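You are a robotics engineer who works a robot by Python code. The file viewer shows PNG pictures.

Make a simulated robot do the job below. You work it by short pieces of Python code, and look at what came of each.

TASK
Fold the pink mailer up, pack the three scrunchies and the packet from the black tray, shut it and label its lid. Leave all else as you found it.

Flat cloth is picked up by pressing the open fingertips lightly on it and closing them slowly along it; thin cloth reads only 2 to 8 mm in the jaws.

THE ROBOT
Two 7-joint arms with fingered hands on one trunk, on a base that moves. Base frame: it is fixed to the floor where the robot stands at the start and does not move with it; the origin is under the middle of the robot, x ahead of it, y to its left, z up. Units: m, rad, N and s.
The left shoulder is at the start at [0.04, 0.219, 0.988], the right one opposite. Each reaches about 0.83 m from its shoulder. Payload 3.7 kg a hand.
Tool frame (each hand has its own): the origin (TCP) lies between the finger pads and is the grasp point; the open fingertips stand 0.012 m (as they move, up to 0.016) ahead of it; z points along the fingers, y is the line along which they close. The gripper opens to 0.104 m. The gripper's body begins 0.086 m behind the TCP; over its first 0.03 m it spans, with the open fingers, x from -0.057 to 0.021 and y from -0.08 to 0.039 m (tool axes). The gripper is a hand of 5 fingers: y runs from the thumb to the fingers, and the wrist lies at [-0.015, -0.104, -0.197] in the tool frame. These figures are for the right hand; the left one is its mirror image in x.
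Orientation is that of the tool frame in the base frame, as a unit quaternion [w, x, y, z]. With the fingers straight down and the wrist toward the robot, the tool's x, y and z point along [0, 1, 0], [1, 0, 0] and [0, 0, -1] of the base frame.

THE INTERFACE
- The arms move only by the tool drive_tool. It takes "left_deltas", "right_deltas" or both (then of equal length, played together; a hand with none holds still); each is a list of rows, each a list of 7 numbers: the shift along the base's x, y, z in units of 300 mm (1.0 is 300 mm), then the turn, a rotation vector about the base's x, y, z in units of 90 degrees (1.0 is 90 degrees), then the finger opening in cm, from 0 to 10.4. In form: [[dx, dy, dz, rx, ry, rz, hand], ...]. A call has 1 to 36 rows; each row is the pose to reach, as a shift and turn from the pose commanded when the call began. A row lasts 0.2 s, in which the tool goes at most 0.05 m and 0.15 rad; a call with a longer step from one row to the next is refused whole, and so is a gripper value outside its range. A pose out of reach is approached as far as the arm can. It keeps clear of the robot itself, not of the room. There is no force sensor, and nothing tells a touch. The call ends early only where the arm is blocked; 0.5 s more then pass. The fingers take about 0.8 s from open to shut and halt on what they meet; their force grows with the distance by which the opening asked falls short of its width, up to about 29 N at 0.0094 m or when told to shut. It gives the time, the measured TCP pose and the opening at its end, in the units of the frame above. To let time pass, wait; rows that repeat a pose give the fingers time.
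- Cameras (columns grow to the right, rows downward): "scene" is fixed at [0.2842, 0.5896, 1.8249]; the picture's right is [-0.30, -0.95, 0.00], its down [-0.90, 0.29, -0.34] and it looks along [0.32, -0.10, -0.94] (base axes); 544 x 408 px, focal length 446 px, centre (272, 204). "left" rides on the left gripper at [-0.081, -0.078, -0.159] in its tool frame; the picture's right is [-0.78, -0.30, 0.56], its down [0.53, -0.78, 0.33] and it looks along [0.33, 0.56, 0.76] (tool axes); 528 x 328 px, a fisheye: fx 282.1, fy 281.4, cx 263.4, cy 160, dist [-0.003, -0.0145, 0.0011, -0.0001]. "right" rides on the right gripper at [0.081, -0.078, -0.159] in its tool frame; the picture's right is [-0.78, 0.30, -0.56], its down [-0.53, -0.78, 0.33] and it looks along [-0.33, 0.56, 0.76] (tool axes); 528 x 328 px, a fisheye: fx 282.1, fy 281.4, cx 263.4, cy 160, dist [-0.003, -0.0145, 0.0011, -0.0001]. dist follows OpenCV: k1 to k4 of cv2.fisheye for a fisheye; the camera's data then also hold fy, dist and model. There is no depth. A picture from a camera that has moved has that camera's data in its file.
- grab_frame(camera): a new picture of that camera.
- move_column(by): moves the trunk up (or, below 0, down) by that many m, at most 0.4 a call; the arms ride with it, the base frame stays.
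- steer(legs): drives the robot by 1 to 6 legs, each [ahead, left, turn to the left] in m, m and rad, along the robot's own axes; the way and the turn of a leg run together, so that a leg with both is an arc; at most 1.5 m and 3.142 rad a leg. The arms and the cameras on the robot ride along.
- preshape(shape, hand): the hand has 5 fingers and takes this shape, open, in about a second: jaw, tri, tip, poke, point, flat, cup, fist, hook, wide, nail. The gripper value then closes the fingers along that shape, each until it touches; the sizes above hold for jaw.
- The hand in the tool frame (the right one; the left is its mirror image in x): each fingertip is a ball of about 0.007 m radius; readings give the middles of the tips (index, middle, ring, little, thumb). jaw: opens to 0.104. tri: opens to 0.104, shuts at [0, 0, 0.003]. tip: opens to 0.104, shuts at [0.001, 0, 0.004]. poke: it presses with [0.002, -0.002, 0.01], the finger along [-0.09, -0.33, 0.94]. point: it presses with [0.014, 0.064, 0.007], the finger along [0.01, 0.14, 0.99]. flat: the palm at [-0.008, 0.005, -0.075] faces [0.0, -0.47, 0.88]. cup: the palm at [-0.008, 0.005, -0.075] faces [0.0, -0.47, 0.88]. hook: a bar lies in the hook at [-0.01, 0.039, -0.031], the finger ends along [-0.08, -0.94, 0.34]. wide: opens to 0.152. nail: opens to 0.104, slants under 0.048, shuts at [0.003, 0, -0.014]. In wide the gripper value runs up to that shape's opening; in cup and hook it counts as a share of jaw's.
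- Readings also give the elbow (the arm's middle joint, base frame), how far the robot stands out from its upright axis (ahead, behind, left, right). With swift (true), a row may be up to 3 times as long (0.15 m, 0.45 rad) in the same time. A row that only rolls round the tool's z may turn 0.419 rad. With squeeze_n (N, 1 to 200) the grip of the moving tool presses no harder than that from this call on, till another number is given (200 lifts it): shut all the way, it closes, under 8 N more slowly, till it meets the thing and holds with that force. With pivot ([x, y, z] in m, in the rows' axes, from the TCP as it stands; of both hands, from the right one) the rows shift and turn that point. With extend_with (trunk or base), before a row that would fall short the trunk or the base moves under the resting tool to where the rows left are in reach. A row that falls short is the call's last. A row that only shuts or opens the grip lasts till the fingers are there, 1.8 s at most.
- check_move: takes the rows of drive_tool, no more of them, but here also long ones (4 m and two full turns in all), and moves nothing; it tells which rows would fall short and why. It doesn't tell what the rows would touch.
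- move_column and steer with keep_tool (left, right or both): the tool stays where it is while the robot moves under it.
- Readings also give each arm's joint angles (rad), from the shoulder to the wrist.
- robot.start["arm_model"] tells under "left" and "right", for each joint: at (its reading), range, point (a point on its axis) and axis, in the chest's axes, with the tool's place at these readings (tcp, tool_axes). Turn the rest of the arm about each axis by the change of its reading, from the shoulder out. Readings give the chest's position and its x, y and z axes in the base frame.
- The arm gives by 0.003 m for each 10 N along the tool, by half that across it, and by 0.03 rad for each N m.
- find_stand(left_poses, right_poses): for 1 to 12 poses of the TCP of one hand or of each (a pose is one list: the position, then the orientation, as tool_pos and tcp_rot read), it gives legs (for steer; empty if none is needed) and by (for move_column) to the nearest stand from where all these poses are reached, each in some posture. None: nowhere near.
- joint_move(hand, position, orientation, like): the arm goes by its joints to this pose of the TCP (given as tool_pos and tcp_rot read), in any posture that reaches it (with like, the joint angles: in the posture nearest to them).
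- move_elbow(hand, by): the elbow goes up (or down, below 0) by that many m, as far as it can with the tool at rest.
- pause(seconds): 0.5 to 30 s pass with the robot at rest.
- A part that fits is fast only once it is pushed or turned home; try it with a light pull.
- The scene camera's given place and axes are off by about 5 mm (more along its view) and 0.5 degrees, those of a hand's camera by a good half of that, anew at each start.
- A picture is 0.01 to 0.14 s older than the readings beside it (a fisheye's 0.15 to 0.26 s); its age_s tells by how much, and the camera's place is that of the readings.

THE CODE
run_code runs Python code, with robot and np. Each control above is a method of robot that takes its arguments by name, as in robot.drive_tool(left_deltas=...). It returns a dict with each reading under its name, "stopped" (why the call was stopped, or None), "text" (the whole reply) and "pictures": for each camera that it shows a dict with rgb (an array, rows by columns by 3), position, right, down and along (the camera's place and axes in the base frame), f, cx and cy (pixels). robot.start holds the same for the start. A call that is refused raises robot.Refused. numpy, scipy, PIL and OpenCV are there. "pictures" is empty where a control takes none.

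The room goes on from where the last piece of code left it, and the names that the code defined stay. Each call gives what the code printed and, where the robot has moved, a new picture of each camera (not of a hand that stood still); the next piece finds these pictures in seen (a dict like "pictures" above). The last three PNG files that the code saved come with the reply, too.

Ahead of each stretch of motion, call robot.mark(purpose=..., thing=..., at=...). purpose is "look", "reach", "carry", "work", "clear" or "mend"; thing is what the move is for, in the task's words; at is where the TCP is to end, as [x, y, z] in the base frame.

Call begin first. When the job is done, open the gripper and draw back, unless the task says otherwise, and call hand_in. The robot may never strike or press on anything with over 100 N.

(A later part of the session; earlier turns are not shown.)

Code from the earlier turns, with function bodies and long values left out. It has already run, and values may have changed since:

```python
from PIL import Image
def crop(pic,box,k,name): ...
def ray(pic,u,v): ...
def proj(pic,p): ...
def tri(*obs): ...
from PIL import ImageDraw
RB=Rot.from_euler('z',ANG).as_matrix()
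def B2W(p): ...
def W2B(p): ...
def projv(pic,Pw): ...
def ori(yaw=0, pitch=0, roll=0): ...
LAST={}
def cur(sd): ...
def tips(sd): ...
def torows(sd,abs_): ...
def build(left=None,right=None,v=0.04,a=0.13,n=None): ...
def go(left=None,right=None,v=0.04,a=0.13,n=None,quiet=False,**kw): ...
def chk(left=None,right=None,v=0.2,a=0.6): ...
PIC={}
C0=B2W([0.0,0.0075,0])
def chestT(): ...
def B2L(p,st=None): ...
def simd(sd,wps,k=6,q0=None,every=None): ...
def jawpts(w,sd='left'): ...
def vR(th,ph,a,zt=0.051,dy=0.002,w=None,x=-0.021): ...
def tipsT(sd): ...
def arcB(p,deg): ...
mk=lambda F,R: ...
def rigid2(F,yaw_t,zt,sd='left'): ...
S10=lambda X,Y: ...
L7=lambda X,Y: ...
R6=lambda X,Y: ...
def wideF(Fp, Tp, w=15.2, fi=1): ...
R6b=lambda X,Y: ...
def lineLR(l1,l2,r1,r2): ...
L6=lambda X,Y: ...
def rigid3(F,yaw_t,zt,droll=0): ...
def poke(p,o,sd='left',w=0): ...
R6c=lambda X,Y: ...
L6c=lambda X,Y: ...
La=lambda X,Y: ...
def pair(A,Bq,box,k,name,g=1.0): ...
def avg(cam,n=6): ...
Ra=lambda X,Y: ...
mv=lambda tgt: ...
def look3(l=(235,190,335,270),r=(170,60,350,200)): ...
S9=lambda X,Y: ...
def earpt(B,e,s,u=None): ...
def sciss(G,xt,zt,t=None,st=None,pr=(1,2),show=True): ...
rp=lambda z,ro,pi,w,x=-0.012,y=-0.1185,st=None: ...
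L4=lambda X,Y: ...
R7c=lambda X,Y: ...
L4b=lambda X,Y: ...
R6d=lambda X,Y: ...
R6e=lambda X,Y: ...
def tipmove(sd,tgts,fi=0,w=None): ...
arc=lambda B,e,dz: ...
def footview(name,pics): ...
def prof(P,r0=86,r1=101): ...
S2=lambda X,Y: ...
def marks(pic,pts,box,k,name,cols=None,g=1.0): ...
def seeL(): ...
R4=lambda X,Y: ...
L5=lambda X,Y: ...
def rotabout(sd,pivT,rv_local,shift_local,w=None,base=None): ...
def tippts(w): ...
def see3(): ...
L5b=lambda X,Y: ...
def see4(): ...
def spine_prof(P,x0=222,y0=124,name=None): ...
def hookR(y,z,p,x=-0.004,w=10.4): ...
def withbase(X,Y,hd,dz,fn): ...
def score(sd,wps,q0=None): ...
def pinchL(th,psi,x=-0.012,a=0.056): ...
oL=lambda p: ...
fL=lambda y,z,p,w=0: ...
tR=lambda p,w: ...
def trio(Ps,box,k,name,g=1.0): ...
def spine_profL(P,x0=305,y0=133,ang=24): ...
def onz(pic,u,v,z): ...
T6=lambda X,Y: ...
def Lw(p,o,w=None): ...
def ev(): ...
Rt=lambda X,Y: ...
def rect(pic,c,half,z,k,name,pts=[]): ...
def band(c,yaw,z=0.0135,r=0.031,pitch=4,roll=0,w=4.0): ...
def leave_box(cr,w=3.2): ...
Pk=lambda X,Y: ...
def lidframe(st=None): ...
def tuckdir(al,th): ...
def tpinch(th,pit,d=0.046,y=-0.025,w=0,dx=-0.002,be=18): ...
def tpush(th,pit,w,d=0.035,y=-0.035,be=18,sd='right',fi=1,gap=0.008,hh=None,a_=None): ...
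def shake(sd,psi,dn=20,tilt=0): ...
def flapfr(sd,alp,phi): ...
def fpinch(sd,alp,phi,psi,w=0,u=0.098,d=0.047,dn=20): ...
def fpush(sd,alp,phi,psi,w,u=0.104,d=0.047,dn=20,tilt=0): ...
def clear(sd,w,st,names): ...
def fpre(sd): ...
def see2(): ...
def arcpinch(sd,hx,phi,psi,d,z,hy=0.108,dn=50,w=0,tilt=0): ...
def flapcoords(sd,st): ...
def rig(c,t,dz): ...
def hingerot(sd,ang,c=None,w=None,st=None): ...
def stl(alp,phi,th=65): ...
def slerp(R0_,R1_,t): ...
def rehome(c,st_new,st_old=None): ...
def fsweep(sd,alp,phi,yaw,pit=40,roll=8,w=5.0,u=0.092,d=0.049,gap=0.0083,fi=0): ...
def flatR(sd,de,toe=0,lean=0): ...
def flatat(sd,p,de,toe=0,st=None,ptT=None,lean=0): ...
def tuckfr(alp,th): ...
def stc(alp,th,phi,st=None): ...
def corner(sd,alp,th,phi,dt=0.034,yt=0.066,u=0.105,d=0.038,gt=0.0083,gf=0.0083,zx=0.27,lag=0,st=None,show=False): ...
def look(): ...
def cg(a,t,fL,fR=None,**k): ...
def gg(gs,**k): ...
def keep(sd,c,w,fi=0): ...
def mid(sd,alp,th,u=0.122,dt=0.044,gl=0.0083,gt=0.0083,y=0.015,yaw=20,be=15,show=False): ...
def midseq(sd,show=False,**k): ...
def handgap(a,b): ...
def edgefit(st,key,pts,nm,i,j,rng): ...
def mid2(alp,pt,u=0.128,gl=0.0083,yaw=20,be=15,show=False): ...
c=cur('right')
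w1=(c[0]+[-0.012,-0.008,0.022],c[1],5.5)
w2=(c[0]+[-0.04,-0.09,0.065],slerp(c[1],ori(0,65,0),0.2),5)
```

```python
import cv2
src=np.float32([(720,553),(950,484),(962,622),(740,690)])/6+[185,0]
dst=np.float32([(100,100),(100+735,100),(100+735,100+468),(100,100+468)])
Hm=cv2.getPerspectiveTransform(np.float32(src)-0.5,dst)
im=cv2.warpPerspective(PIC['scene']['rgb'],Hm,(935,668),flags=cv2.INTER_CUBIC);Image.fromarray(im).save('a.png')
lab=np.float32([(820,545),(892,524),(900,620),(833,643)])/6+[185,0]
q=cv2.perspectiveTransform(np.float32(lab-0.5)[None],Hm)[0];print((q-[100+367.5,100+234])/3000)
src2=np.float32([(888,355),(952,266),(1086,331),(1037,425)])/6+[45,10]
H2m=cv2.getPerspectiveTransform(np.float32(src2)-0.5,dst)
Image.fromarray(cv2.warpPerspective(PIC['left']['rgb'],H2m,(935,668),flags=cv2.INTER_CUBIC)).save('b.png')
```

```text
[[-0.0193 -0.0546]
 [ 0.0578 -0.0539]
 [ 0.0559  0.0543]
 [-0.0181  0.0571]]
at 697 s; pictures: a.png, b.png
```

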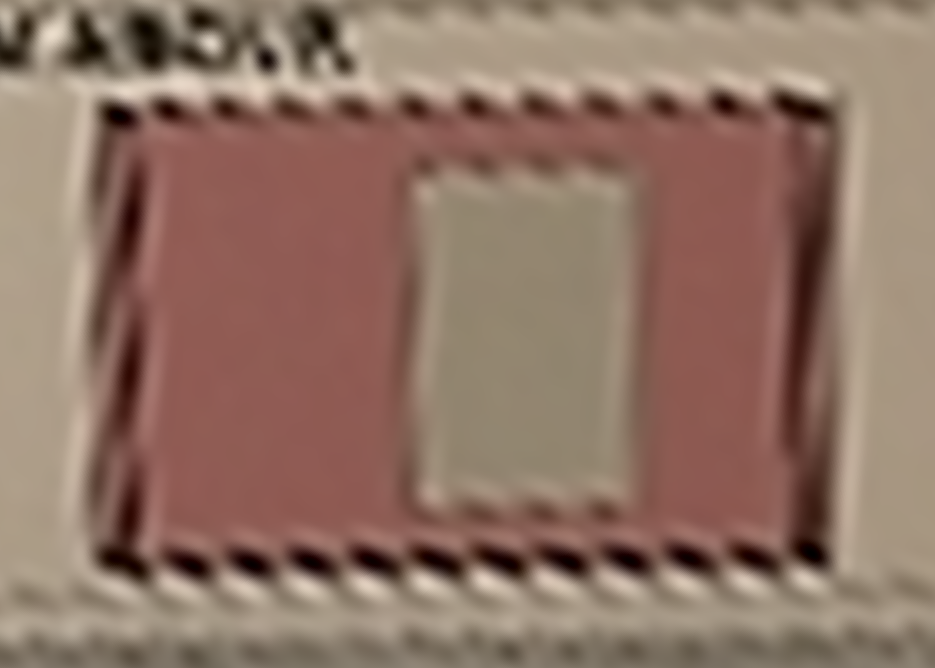

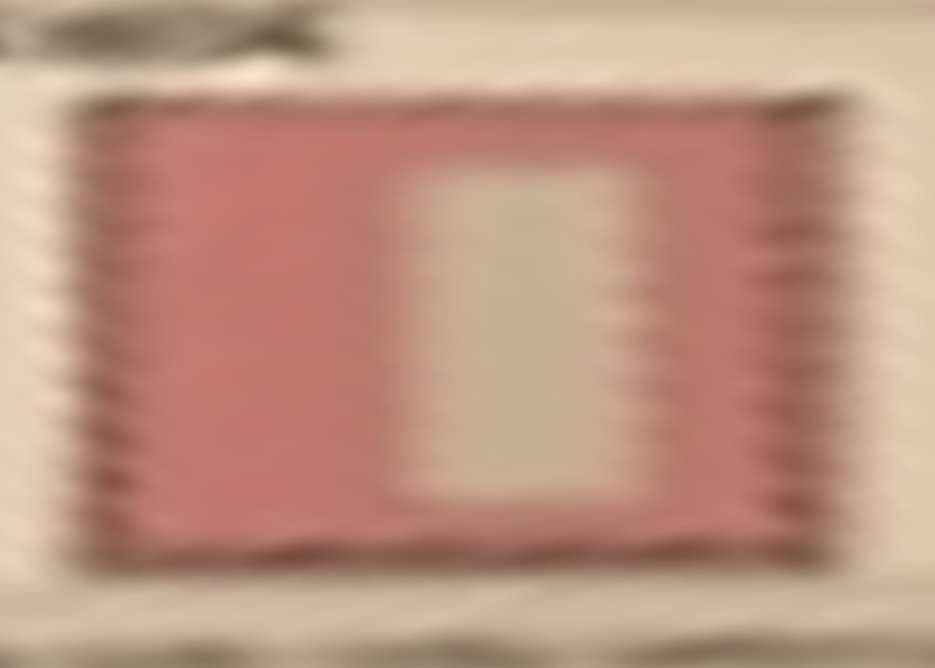

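```python
Sb=lambda X,Y:(PIC['scene'],355+X/11,115+Y/11)
for nm,P in dict(FL=(303,378),FR=(595,236),NR=(878,655),NL=(590,806),prFL=(418,718),prFR=(868,503),prBL=(180,335),prBR=(605,115)).items(): print(nm,onz(*Sb(*P),0.079).round(4))
print('printer foot',onz(*Sb(345,835),0).round(4),onz(*Sb(108,465),0).round(4))
for yaw,pit in ((0,78),(-12,78),(10,78)):
    print(yaw,pit)
    c=cur('right');Rg=ori(yaw,pit,0)
    W=[(np.array([-0.215,-0.33,0.15]),slerp(c[1],Rg,0.5),4),(np.array([-0.215,-0.60,0.10]),Rg,3.5),(np.array([-0.145,-0.636,0.079]),Rg,3),(np.array([-0.16,-0.62,0.13]),Rg,0),(np.array([-0.16,-0.3,0.16]),ori(yaw,70,0),0),(np.array([-0.112,-0.022,0.11]),ori(yaw,66,0),0)]
    simd('right',W,k=10)
    Pp,Rd=jawpts(3,'right');P=W[2][0]+Pp@Rg.T;print(np.c_[P[28:],P[28:,2]-Rd[28:]].round(3)[[0,2,4,5,6,7,8,9,10]].tolist())
```

```text
FL [-0.0409 -0.5946  0.079 ]
FR [-0.0403 -0.6718  0.079 ]
NR [-0.1551 -0.671   0.079 ]
NL [-0.1567 -0.5959  0.079 ]
prFL [-0.1224 -0.5738  0.079 ]
prFR [-0.1235 -0.6895  0.079 ]
prBL [-0.0193 -0.5757  0.079 ]
prBR [-0.0152 -0.6906  0.079 ]
printer foot [-0.1204 -0.5781  0.    ] [-0.0137 -0.5778  0.    ]
0 78
right [-0.215 -0.33   0.15 ] [ 0.68  1.43 -1.63  2.46 -1.29 -1.05  2.2 ] e 0.0038 elb [-0.55 -0.62  0.29] wr [-0.43 -0.39  0.16]
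right [-0.215 -0.6    0.1  ] [ 0.99  1.46 -2.14  1.67 -1.58 -1.58  2.95] e 0.0109 elb [-0.55 -0.63  0.31] wr [-0.43 -0.6   0.04]
right [-0.145 -0.636  0.079] [ 0.56  1.33 -1.49  1.46 -1.57 -1.35  2.95] e 0.0291 elb [-0.54 -0.62  0.26] wr [-0.36 -0.62  0.03]
right [-0.16 -0.62  0.13] [ 0.65  1.47 -1.56  1.65 -1.57 -1.33  2.95] e 0.0181 elb [-0.56 -0.63  0.3 ] wr [-0.38 -0.61  0.07]
right [-0.16 -0.3   0.16] [ 0.76  1.04 -1.66  2.34 -1.21 -1.41  1.87] e 0.0 elb [-0.46 -0.58  0.21] wr [-0.38 -0.31  0.13]
right [-0.112 -0.022  0.11 ] [ 0.71  0.06 -1.62  1.71 -1.1  -1.55  1.54] e 0.0 elb [-0.35 -0.33  0.1 ] wr [-0.33 -0.04  0.09]
[[-0.147, -0.636, 0.056, 0.049], [-0.182, -0.632, 0.051, 0.041], [-0.227, -0.628, 0.053, 0.035], [-0.245, -0.676, 0.09, 0.072], [-0.277, -0.666, 0.061, 0.036], [-0.278, -0.641, 0.056, 0.028], [-0.317, -0.651, 0.039, 0.004], [-0.359, -0.651, 0.018, -0.032], [-0.317, -0.555, 0.036, 0.014]]
-12 78
right [-0.215 -0.33   0.15 ] [ 0.68  1.35 -1.66  2.46 -1.25 -1.2   2.08] e 0.0116 elb [-0.53 -0.62  0.27] wr [-0.43 -0.37  0.15]
right [-0.215 -0.6    0.1  ] [ 0.59  1.46 -1.7   1.76 -1.46 -1.59  2.79] e 0.0 elb [-0.56 -0.63  0.3 ] wr [-0.43 -0.57  0.04]
right [-0.145 -0.636  0.079] [ 0.67  1.3  -1.65  1.46 -1.43 -1.44  2.92] e 0.0 elb [-0.52 -0.62  0.26] wr [-0.36 -0.61  0.02]
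right [-0.16 -0.62  0.13] [ 0.71  1.45 -1.63  1.7  -1.42 -1.39  2.82] e 0.0 elb [-0.55 -0.63  0.3 ] wr [-0.37 -0.59  0.07]
right [-0.16 -0.3   0.16] [ 0.71  0.87 -1.61  2.32 -1.18 -1.65  1.66] e 0.0 elb [-0.44 -0.55  0.18] wr [-0.38 -0.27  0.13]
right [-0.112 -0.022  0.11 ] [ 0.67 -0.09 -1.59  1.55 -1.14 -1.72  1.49] e 0.0 elb [-0.36 -0.28  0.1 ] wr [-0.33  0.01  0.09]
[[-0.147, -0.636, 0.056, 0.049], [-0.18, -0.624, 0.051, 0.041], [-0.224, -0.611, 0.053, 0.035], [-0.251, -0.654, 0.09, 0.072], [-0.28, -0.638, 0.061, 0.036], [-0.276, -0.613, 0.056, 0.028], [-0.316, -0.615, 0.039, 0.004], [-0.358, -0.606, 0.018, -0.032], [-0.296, -0.521, 0.036, 0.014]]
10 78
right [-0.215 -0.33   0.15 ] [ 0.71  1.48 -1.62  2.44 -1.36 -0.95  2.32] e 0.0 elb [-0.56 -0.63  0.31] wr [-0.42 -0.41  0.16]
right [-0.215 -0.6    0.1  ] [ 1.32  1.43 -2.52  1.65 -1.63 -1.62  2.95] e 0.0368 elb [-0.54 -0.63  0.31] wr [-0.43 -0.61  0.04]
right [-0.145 -0.636  0.079] [ 0.91  1.34 -1.93  1.47 -1.57 -1.41  2.95] e 0.0569 elb [-0.52 -0.62  0.28] wr [-0.37 -0.62  0.03]
right [-0.16 -0.62  0.13] [ 1.44  1.44 -2.43  1.64 -1.57 -1.41  2.95] e 0.0466 elb [-0.54 -0.63  0.32] wr [-0.38 -0.62  0.08]
right [-0.16 -0.3   0.16] [ 1.41  1.02 -2.38  2.31 -1.2  -1.52  2.19] e 0.0 elb [-0.41 -0.59  0.3 ] wr [-0.38 -0.35  0.13]
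right [-0.112 -0.022  0.11 ] [ 1.1   0.08 -2.01  1.8  -0.79 -1.7   1.85] e 0.0 elb [-0.28 -0.35  0.19] wr [-0.33 -0.08  0.09]
[[-0.147, -0.636, 0.056, 0.049], [-0.182, -0.638, 0.051, 0.041], [-0.227, -0.642, 0.053, 0.035], [-0.236, -0.693, 0.09, 0.072], [-0.269, -0.688, 0.061, 0.036], [-0.275, -0.664, 0.056, 0.028], [-0.312, -0.681, 0.039, 0.004], [-0.353, -0.688, 0.018, -0.032], [-0.328, -0.586, 0.036, 0.014]]
at 697 s; pictures: none, as the robot has not moved
```

```python
c=cur('right')
for yaw,pit in ((0,78),(-10,75),(0,70)):
    Rg=ori(yaw,pit,0)
    W=[(np.array([-0.175,-0.33,0.14]),slerp(c[1],Rg,0.5),4),(np.array([-0.195,-0.56,0.11]),Rg,3.5),(np.array([-0.195,-0.63,0.085]),Rg,3.5),(np.array([-0.145,-0.636,0.079]),Rg,3),(np.array([-0.16,-0.62,0.13]),Rg,0),(np.array([-0.15,-0.3,0.16]),ori(yaw,70,0),0),(np.array([-0.112,-0.022,0.11]),ori(yaw,66,0),0)]
    print(yaw,pit);chk(right=W,v=0.05,a=0.3)
print(chestT()[0],W2B(chestT()[0]))
for j in robot.start['arm_model']['right']['joints'] if 'joints' in robot.start['arm_model']['right'] else []: print(j['range'])
```

```text
0 78
right hand would fall short: row 11, 12, 13, 14, 15, 16 (row 11: joint 7 at its end (1 is at the shoulder); short by 0.007 m and 0.0 rad; another posture of the arm reaches the last pose; with extend_with the robot looks for a place from which the rows are in reach)
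right fingertips at the last pose, as now bent (base frame): [[0.531, 0.749, 0.896], [0.534, 0.732, 0.896], [0.534, 0.716, 0.898], [0.526, 0.698, 0.905], [0.505, 0.738, 0.837]]
-10 75
every row is in reach
right fingertips at the last pose, as now bent (base frame): [[0.533, 0.746, 0.896], [0.532, 0.729, 0.896], [0.53, 0.713, 0.898], [0.519, 0.697, 0.905], [0.505, 0.74, 0.837]]
0 70
right hand would fall short: row 12, 13, 14, 15, 16 (row 12: joint 7 at its end (1 is at the shoulder); short by 0.037 m and 0.0 rad; another posture of the arm reaches the last pose; with extend_with the robot looks for a place from which the rows are in reach)
right fingertips at the last pose, as now bent (base frame): [[0.531, 0.749, 0.896], [0.534, 0.732, 0.896], [0.534, 0.716, 0.898], [0.526, 0.698, 0.905], [0.505, 0.738, 0.837]]
[0.0697 0.6045 1.1029] [-0.5739 -0.0861  0.3439]
at 697 s; pictures: scene
```

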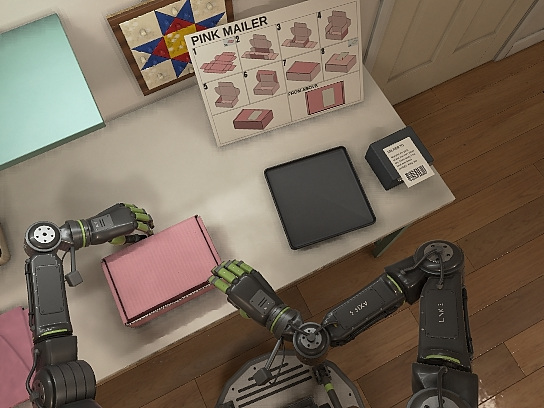

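```python
Rg=ori(-15,77,0)
W=[(np.array([-0.175,-0.33,0.14]),slerp(c[1],Rg,0.5),4),(np.array([-0.19,-0.55,0.105]),Rg,3.5),(np.array([-0.183,-0.622,0.082]),Rg,3.5)]
r=robot.check_move(right_deltas=torows('right',build(None,W+[(np.array([-0.142,-0.635,0.079]),Rg,3),(np.array([-0.16,-0.62,0.13]),Rg,0),(np.array([-0.15,-0.3,0.16]),ori(-15,70,0),0),(np.array([-0.112,-0.022,0.11]),ori(-15,64,0),0)],0.05,0.3)['right']));print(r['text'][:200])
assert r['text'].startswith('every row')
robot.mark(purpose='reach',thing='label',at=list(map(float,B2W([-0.142,-0.635,0.079]))))
go(right=W,v=[0.045,0.045,0.03])
look()
```

```text
every row is in reach
right fingertips at the last pose, as now bent (base frame): [[0.534, 0.744, 0.895], [0.532, 0.727, 0.895], [0.528, 0.712, 0.897], [0.516, 0.697, 0.905], [0.504, 0.741, 0.837]]
>> right joints allow a turn about the tool's z of: [0.349, -2.094]
t 700.3 stopped None
right p [-0.1835 -0.622   0.0823] err [-0.0005 -0.      0.0003] rot err [0.1 0.2 0. ] w 0.0349 q [ 0.66  1.37 -1.72  1.63 -1.38 -1.53  2.81] elbow [-0.55 -0.62  0.28]
at 700 s; pictures: scene, right, a.png, b.png, c.png
```

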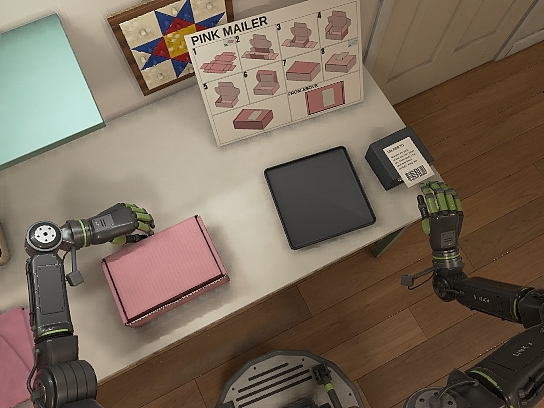

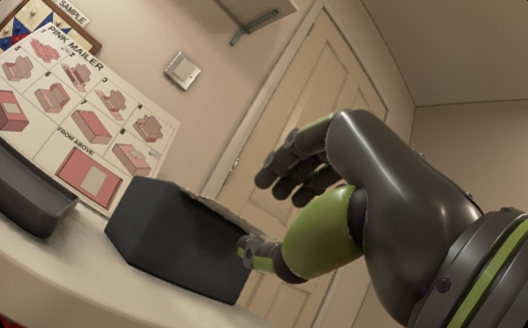

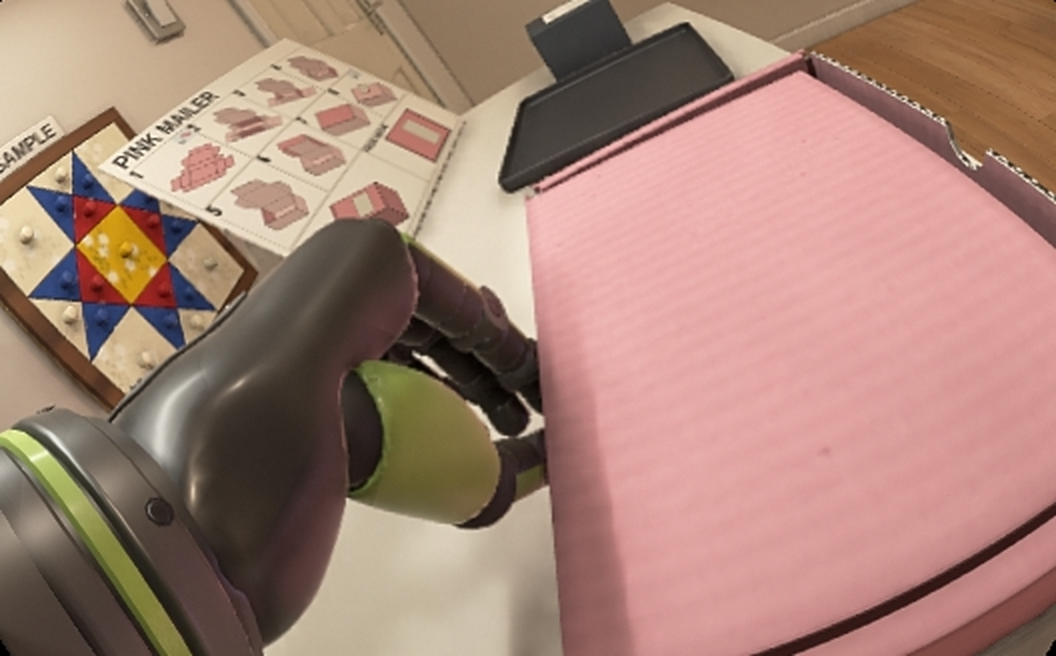

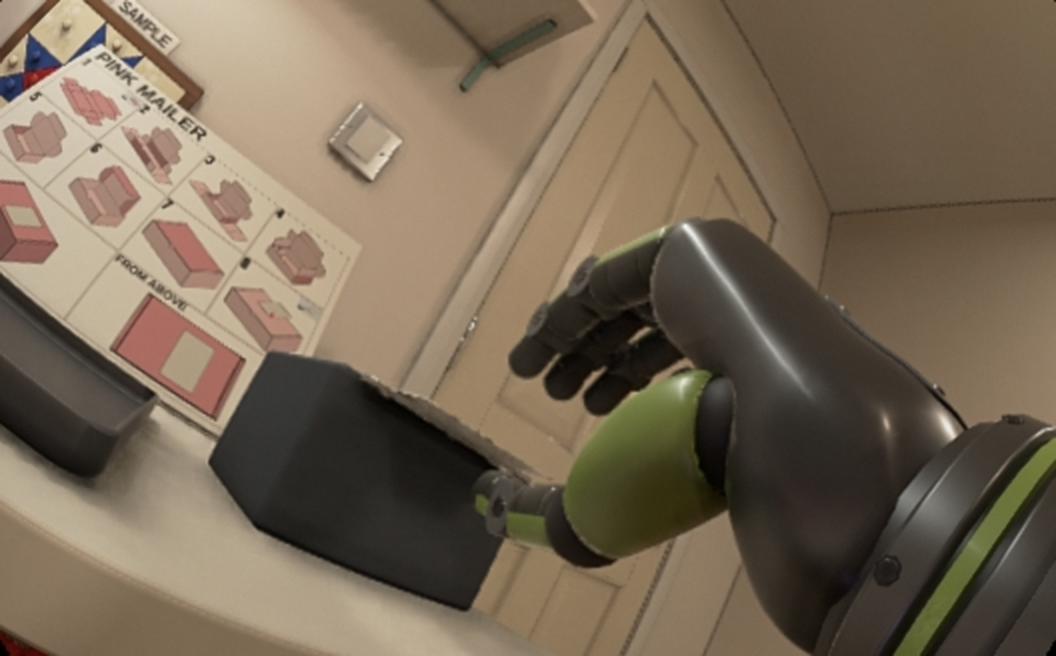

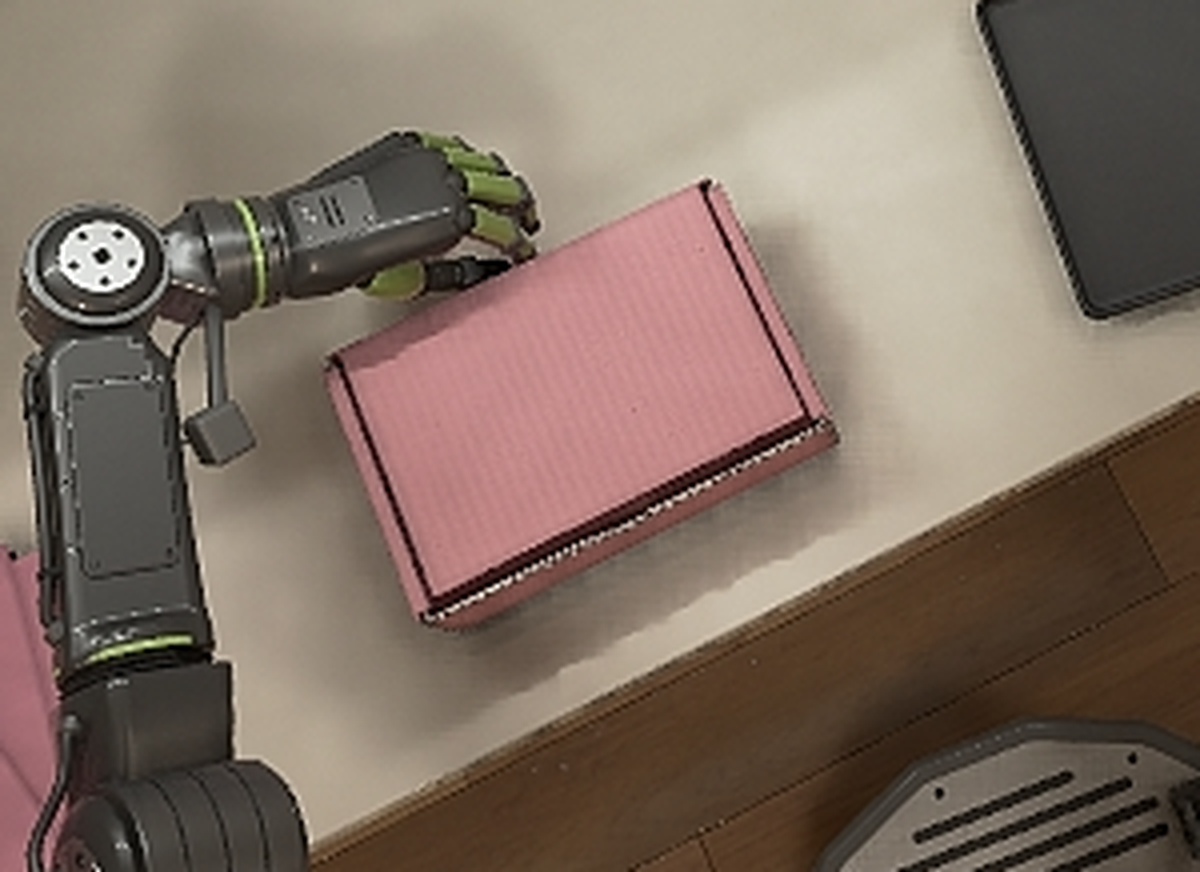

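```python
def polyov(pic,polys,name,box,k):
    im=Image.fromarray(pic['rgb']).crop(box).resize(((box[2]-box[0])*k,(box[3]-box[1])*k),Image.LANCZOS);d=ImageDraw.Draw(im,'RGBA')
    off=0.5 if pic.get('model')=='fisheye' else 0
    for pl in polys:
        pl=np.vstack([pl,pl[:1]]);P_=np.vstack([np.linspace(pl[i],pl[i+1],8) for i in range(len(pl)-1)])
        u,v=projv(pic,C0+P_@RB.T);d.line([((a+off-box[0])*k,(c+off-box[1])*k) for a,c in zip(u,v)],fill=(0,160,255,170),width=1)
    im.save(name)
LAB=np.array([[-0.041,-0.596,0.079],[-0.041,-0.671,0.079],[-0.155,-0.671,0.079],[-0.155,-0.596,0.079]])
polyov(PIC['right'],[LAB,np.array([[-0.122,-0.576,0.079],[-0.122,-0.69,0.079],[-0.122,-0.69,0],[-0.122,-0.576,0]])],'a.png',(95,150,305,320),6)
crop(PIC['right'],(40,130,140,220),10,'b.png')
crop(PIC['scene'],(365,120,475,230),10,'c.png')
print(tips('right').round(3))
```

```text
[[-0.174 -0.618  0.105]
 [-0.177 -0.635  0.105]
 [-0.184 -0.65   0.107]
 [-0.2   -0.66   0.111]
 [-0.187 -0.621  0.057]]
at 700 s; pictures: a.png, b.png, c.png
```

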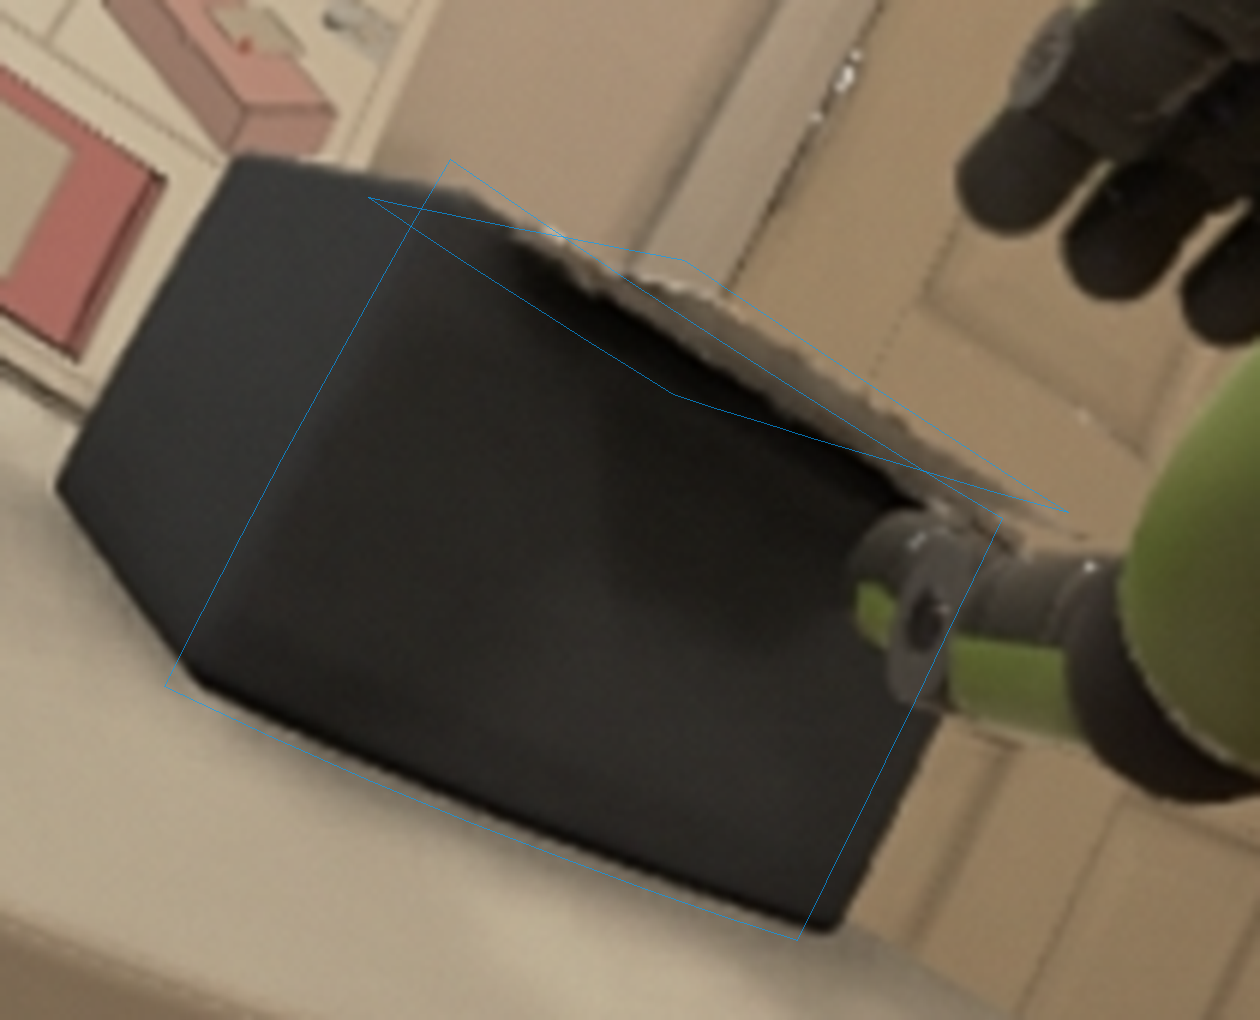

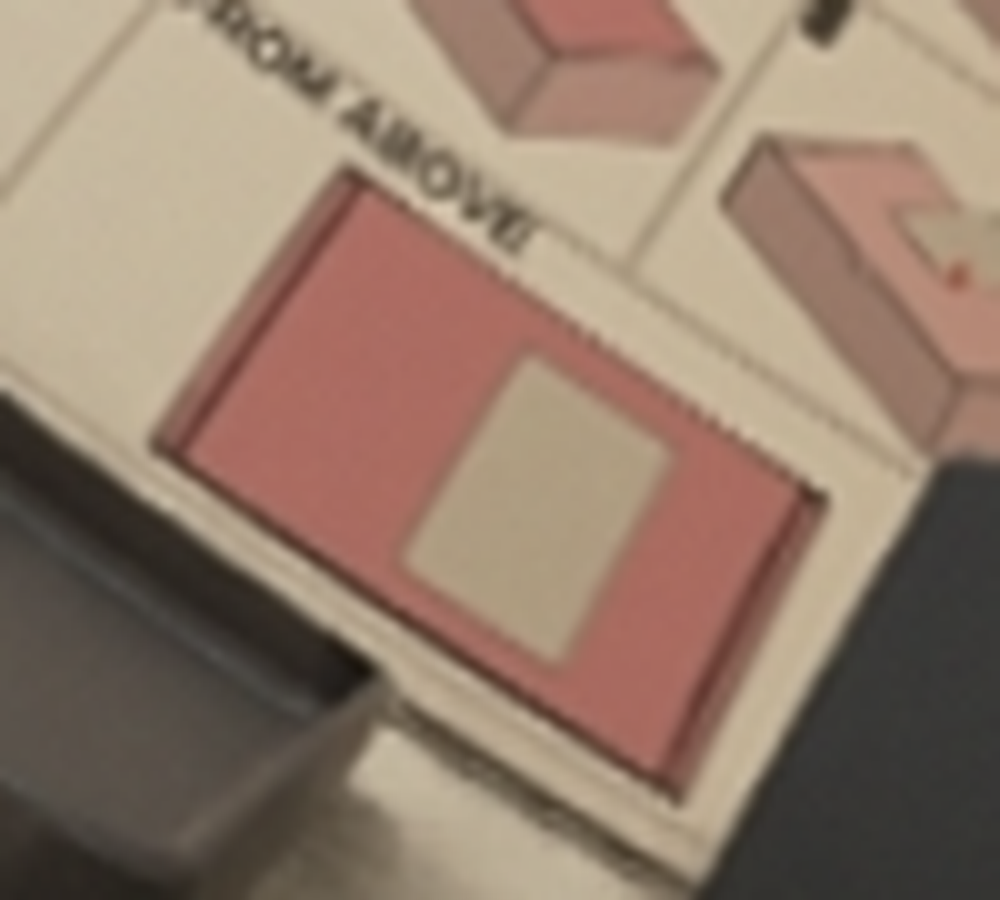

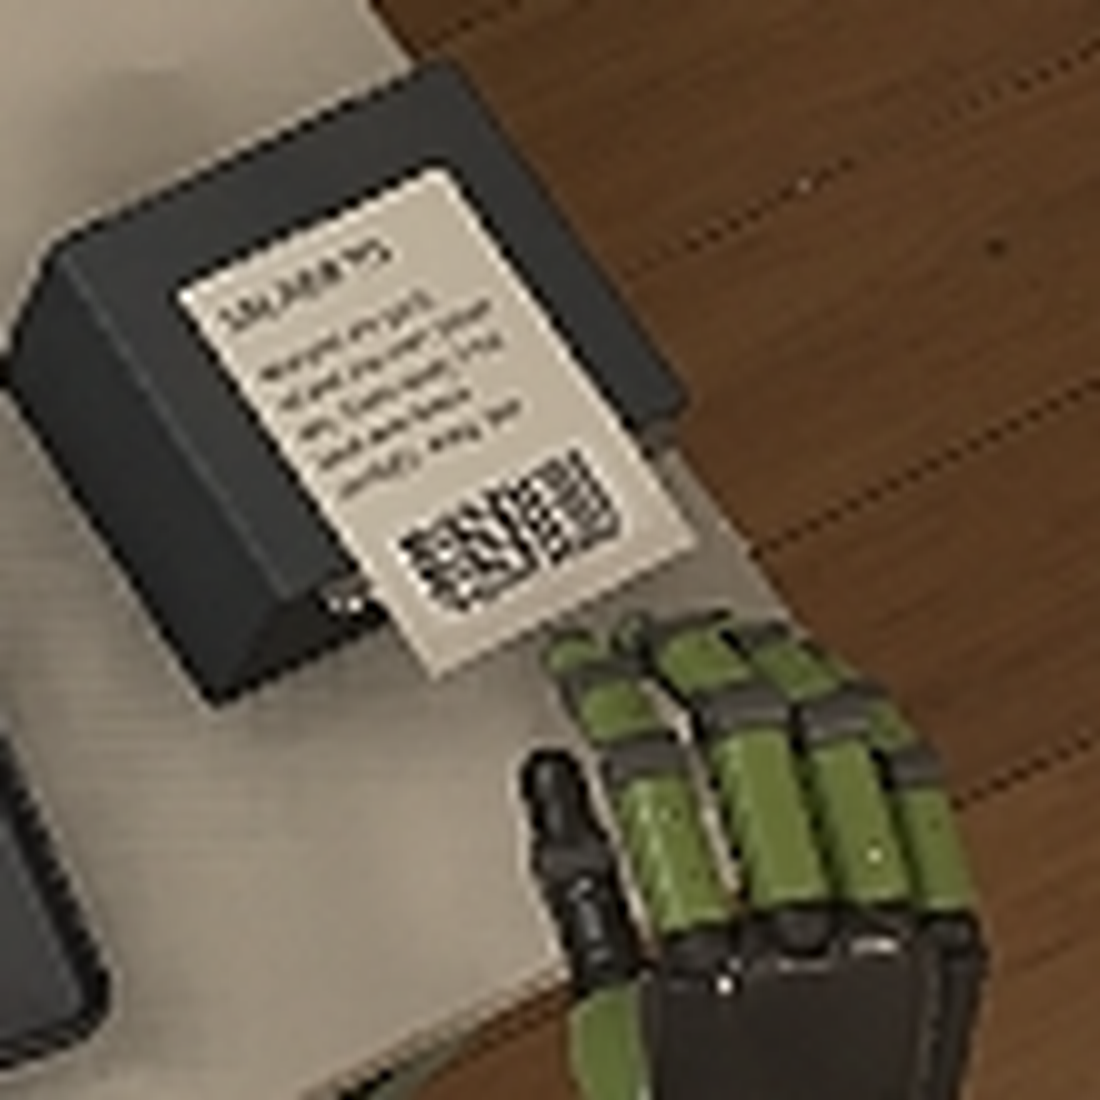

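```python
Ra=lambda X,Y:(PIC['right'],95+X/6-0.5,150+Y/6-0.5);Sc=lambda X,Y:(PIC['scene'],365+X/10,120+Y/10)
for a,b in (((690,285),(437,681)),((1085,537),(698,545))):
    p,e=tri(Ra(*a),Sc(*b));print(W2B(p).round(4),e)
for i in (0,4): print(((np.array(proj(PIC['scene'],B2W(tips('right')[i])))-[365,120])*10).round(),((np.array(proj(PIC['right'],B2W(tips('right')[i])))+0.5-[95,150])*6).round())
# card, seen from close by
def und(X,Y):
    o,d=ray(PIC['right'],40+X/10-0.5,130+Y/10-0.5);pic=PIC['right'];o0,d0=ray(pic,90,175);e1=np.cross(d0,[0,0,1]);e1/=np.linalg.norm(e1);e2=np.cross(d0,e1);return [d@e1/(d@d0),d@e2/(d@d0)]
Hc=cv2.getPerspectiveTransform(np.float32([und(*p) for p in [(345,165),(830,497),(680,805),(150,443)]]),np.float32([(0.078,0.1215),(0.078,-0.1215),(-0.078,-0.1215),(-0.078,0.1215)]))
q=cv2.perspectiveTransform(np.float32([und(*p) for p in [(525,345),(680,450),(558,672),(395,560)]])[None],Hc)[0];print(q.round(4),q.mean(0).round(4))
```

```text
[-0.1559 -0.5975  0.0766] [0.0002, 0.0002]
[-0.1555 -0.6736  0.0766] [0.0016, 0.0016]
[590. 661.] [997. 181.]
[568. 775.] [908. 568.]
[[ 0.0569  0.0167]
 [ 0.057  -0.0591]
 [-0.0584 -0.0585]
 [-0.0576  0.0164]] [-0.0005 -0.0211]
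at 700 s; pictures: none, as the robot has not moved
```

```python
go(right=[(np.array([-0.160,-0.632,0.0795]),Rg,2.6),(np.array([-0.142,-0.637,0.0778]),Rg,1.8)],v=[0.02,0.012],quiet=True)
go(right=[(None,None,0)],squeeze_n=10)
look();crop(PIC['scene'],(365,120,475,230),10,'c.png');crop(PIC['right'],(150,100,400,320),5,'b.png');print(tips('right').round(4))
```

```text
>> right joints allow a turn about the tool's z of: [0.349, -1.92]
>> right joints allow a turn about the tool's z of: [0.349, -1.92]
t 702.9 stopped None
right p [-0.1429 -0.6373  0.0773] err [-0.0009 -0.0003 -0.0005] rot err [-0.   0.2  0.1] w 0.0 q [ 0.7   1.3  -1.68  1.49 -1.37 -1.43  2.86] elbow [-0.52 -0.61  0.26]
[[-0.1358 -0.6328  0.0819]
 [-0.1414 -0.6502  0.082 ]
 [-0.1485 -0.6633  0.0822]
 [-0.1646 -0.6749  0.083 ]
 [-0.142  -0.6374  0.0697]]
at 703 s; pictures: scene, right, a.png, c.png, b.png
```

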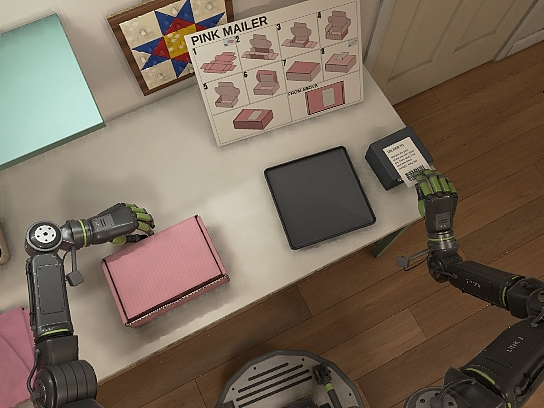

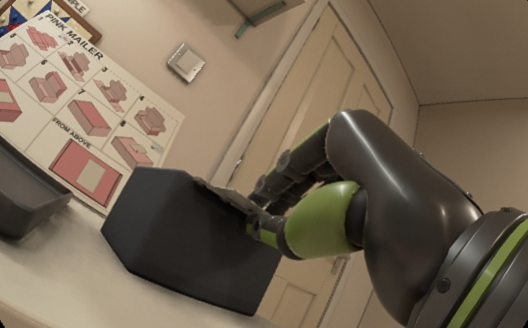

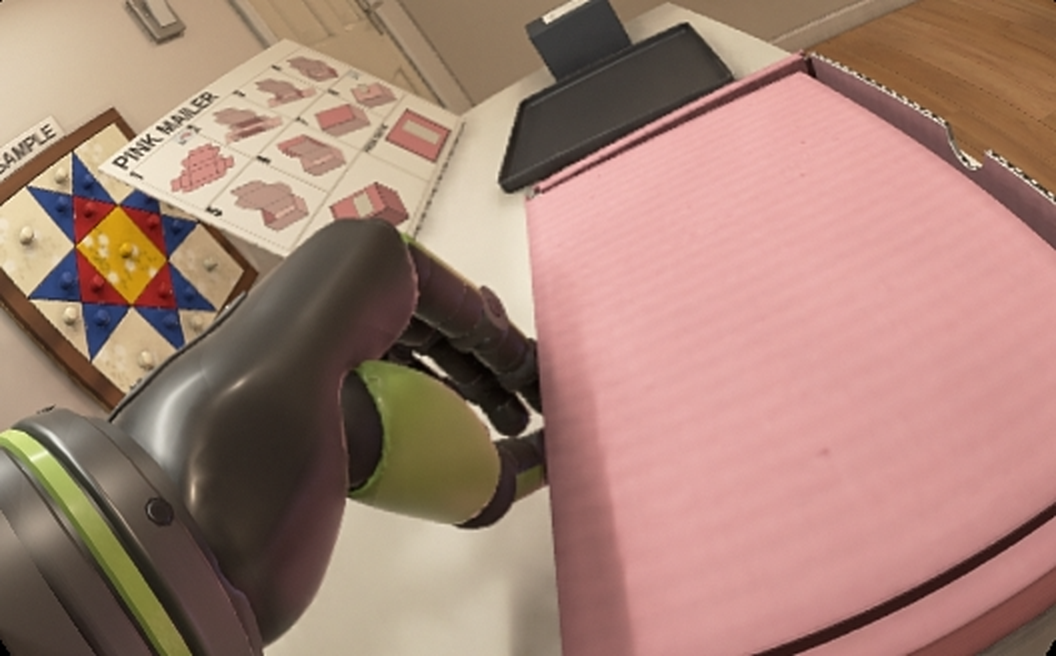

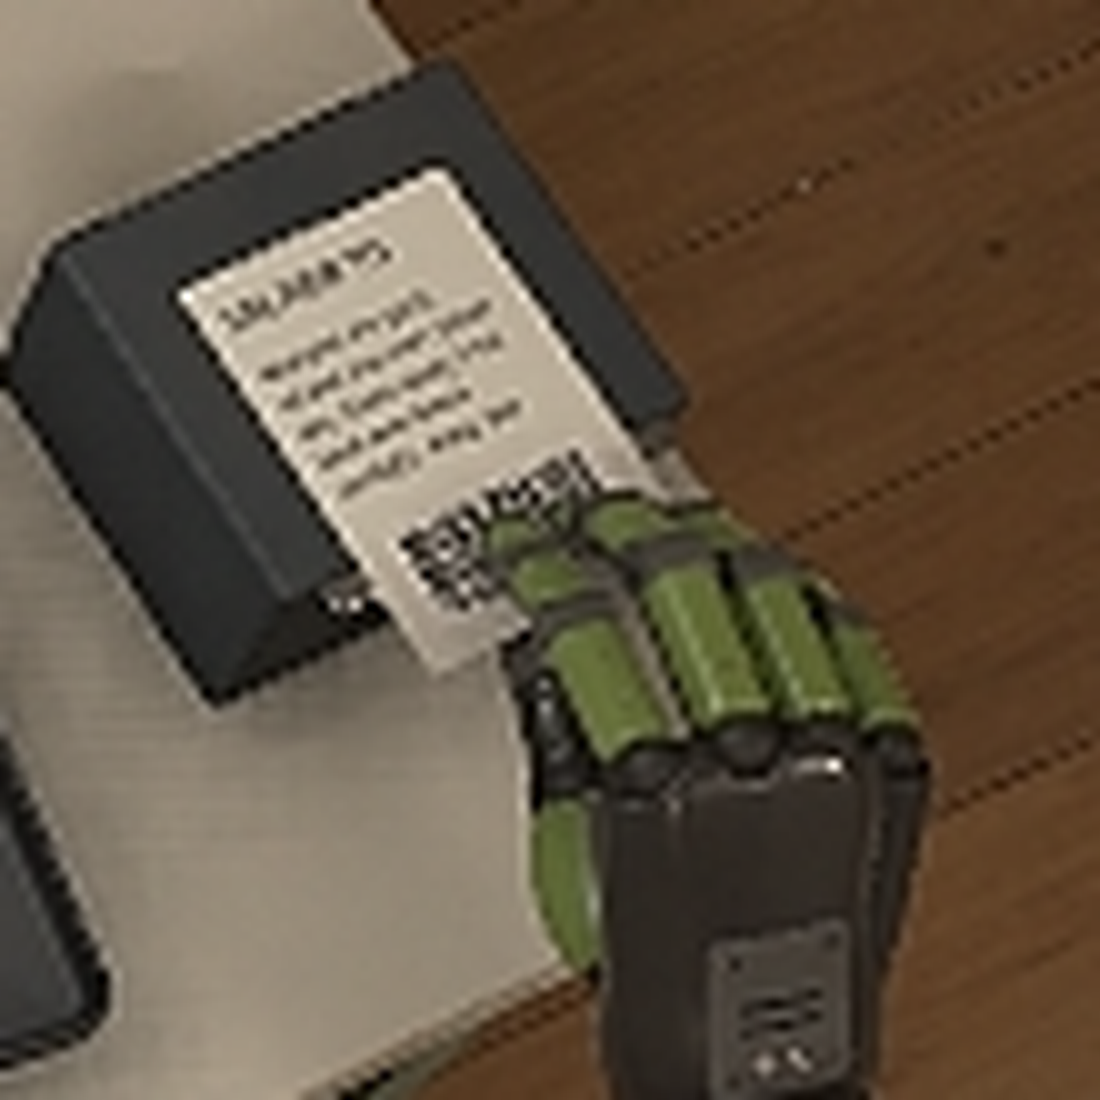

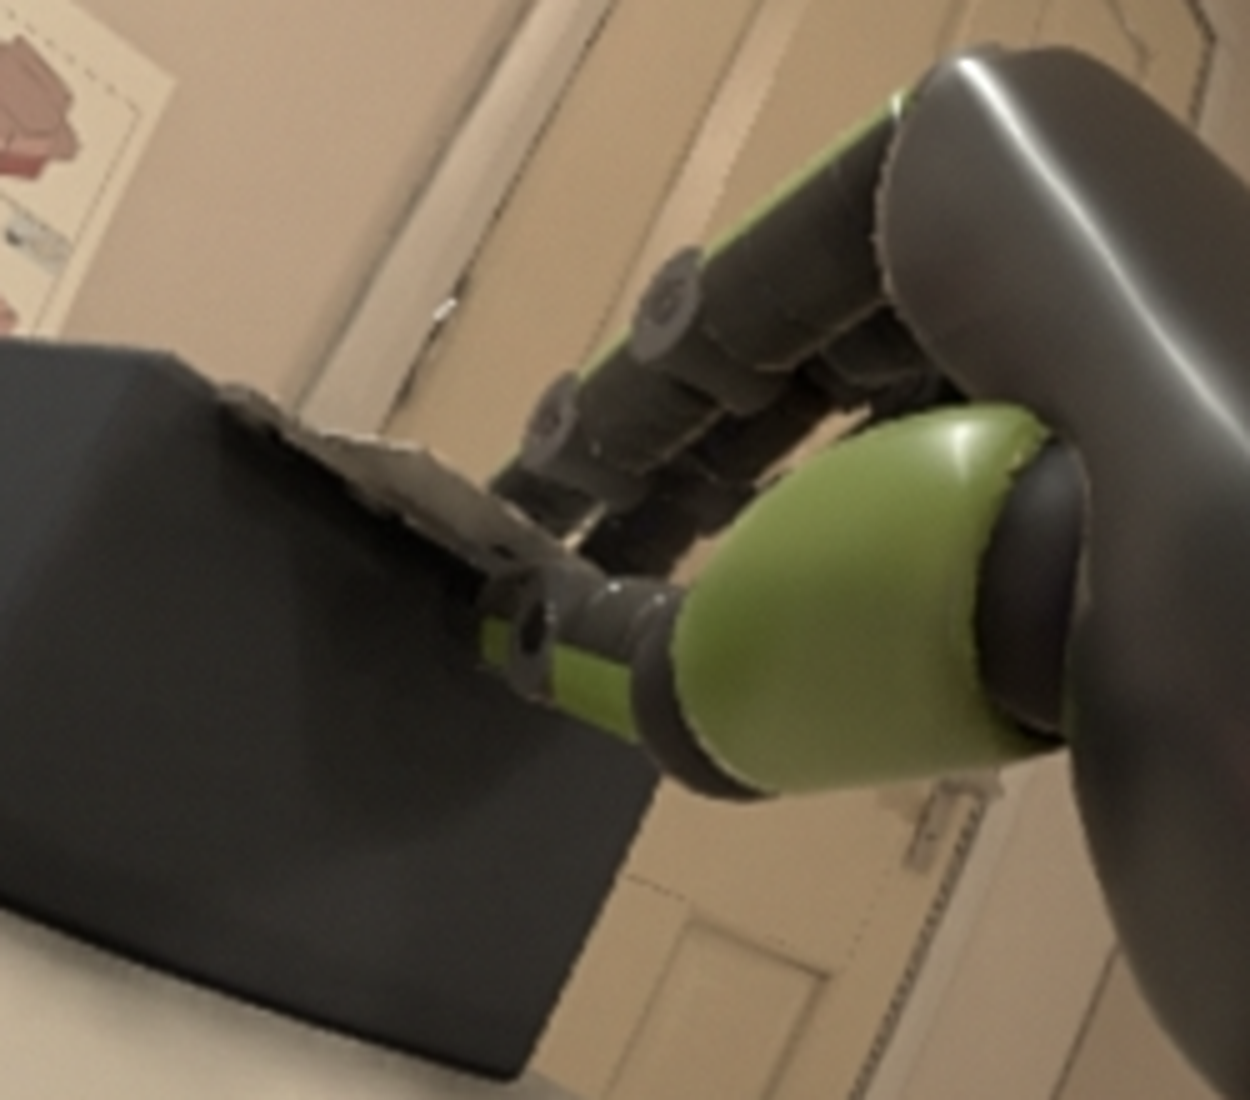

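```python
robot.mark(purpose='carry',thing='label',at=list(map(float,B2W([-0.112,-0.023,0.11]))))
go(right=[(np.array([-0.140,-0.637,0.105]),Rg,0)],v=0.009)
look();crop(PIC['scene'],(365,110,475,220),10,'c.png');crop(PIC['right'],(90,100,340,320),5,'b.png');crop(PIC['left'],(240,0,340,50),10,'a.png');print(tips('right').round(4))
```

```text
>> right joints allow a turn about the tool's z of: [0.524, -1.745]
t 704.2 stopped None
right p [-0.1401 -0.6376  0.1026] err [-0.0001 -0.0006 -0.0024] rot err [ 0.   0.3 -0. ] w 0.0 q [ 0.74  1.36 -1.65  1.57 -1.36 -1.38  2.83] elbow [-0.53 -0.62  0.28]
[[-0.1336 -0.6328  0.1067]
 [-0.1382 -0.6497  0.1066]
 [-0.1474 -0.6645  0.106 ]
 [-0.1613 -0.6746  0.1076]
 [-0.1403 -0.638   0.0967]]
at 704 s; pictures: scene, right, c.png, b.png, a.png
```

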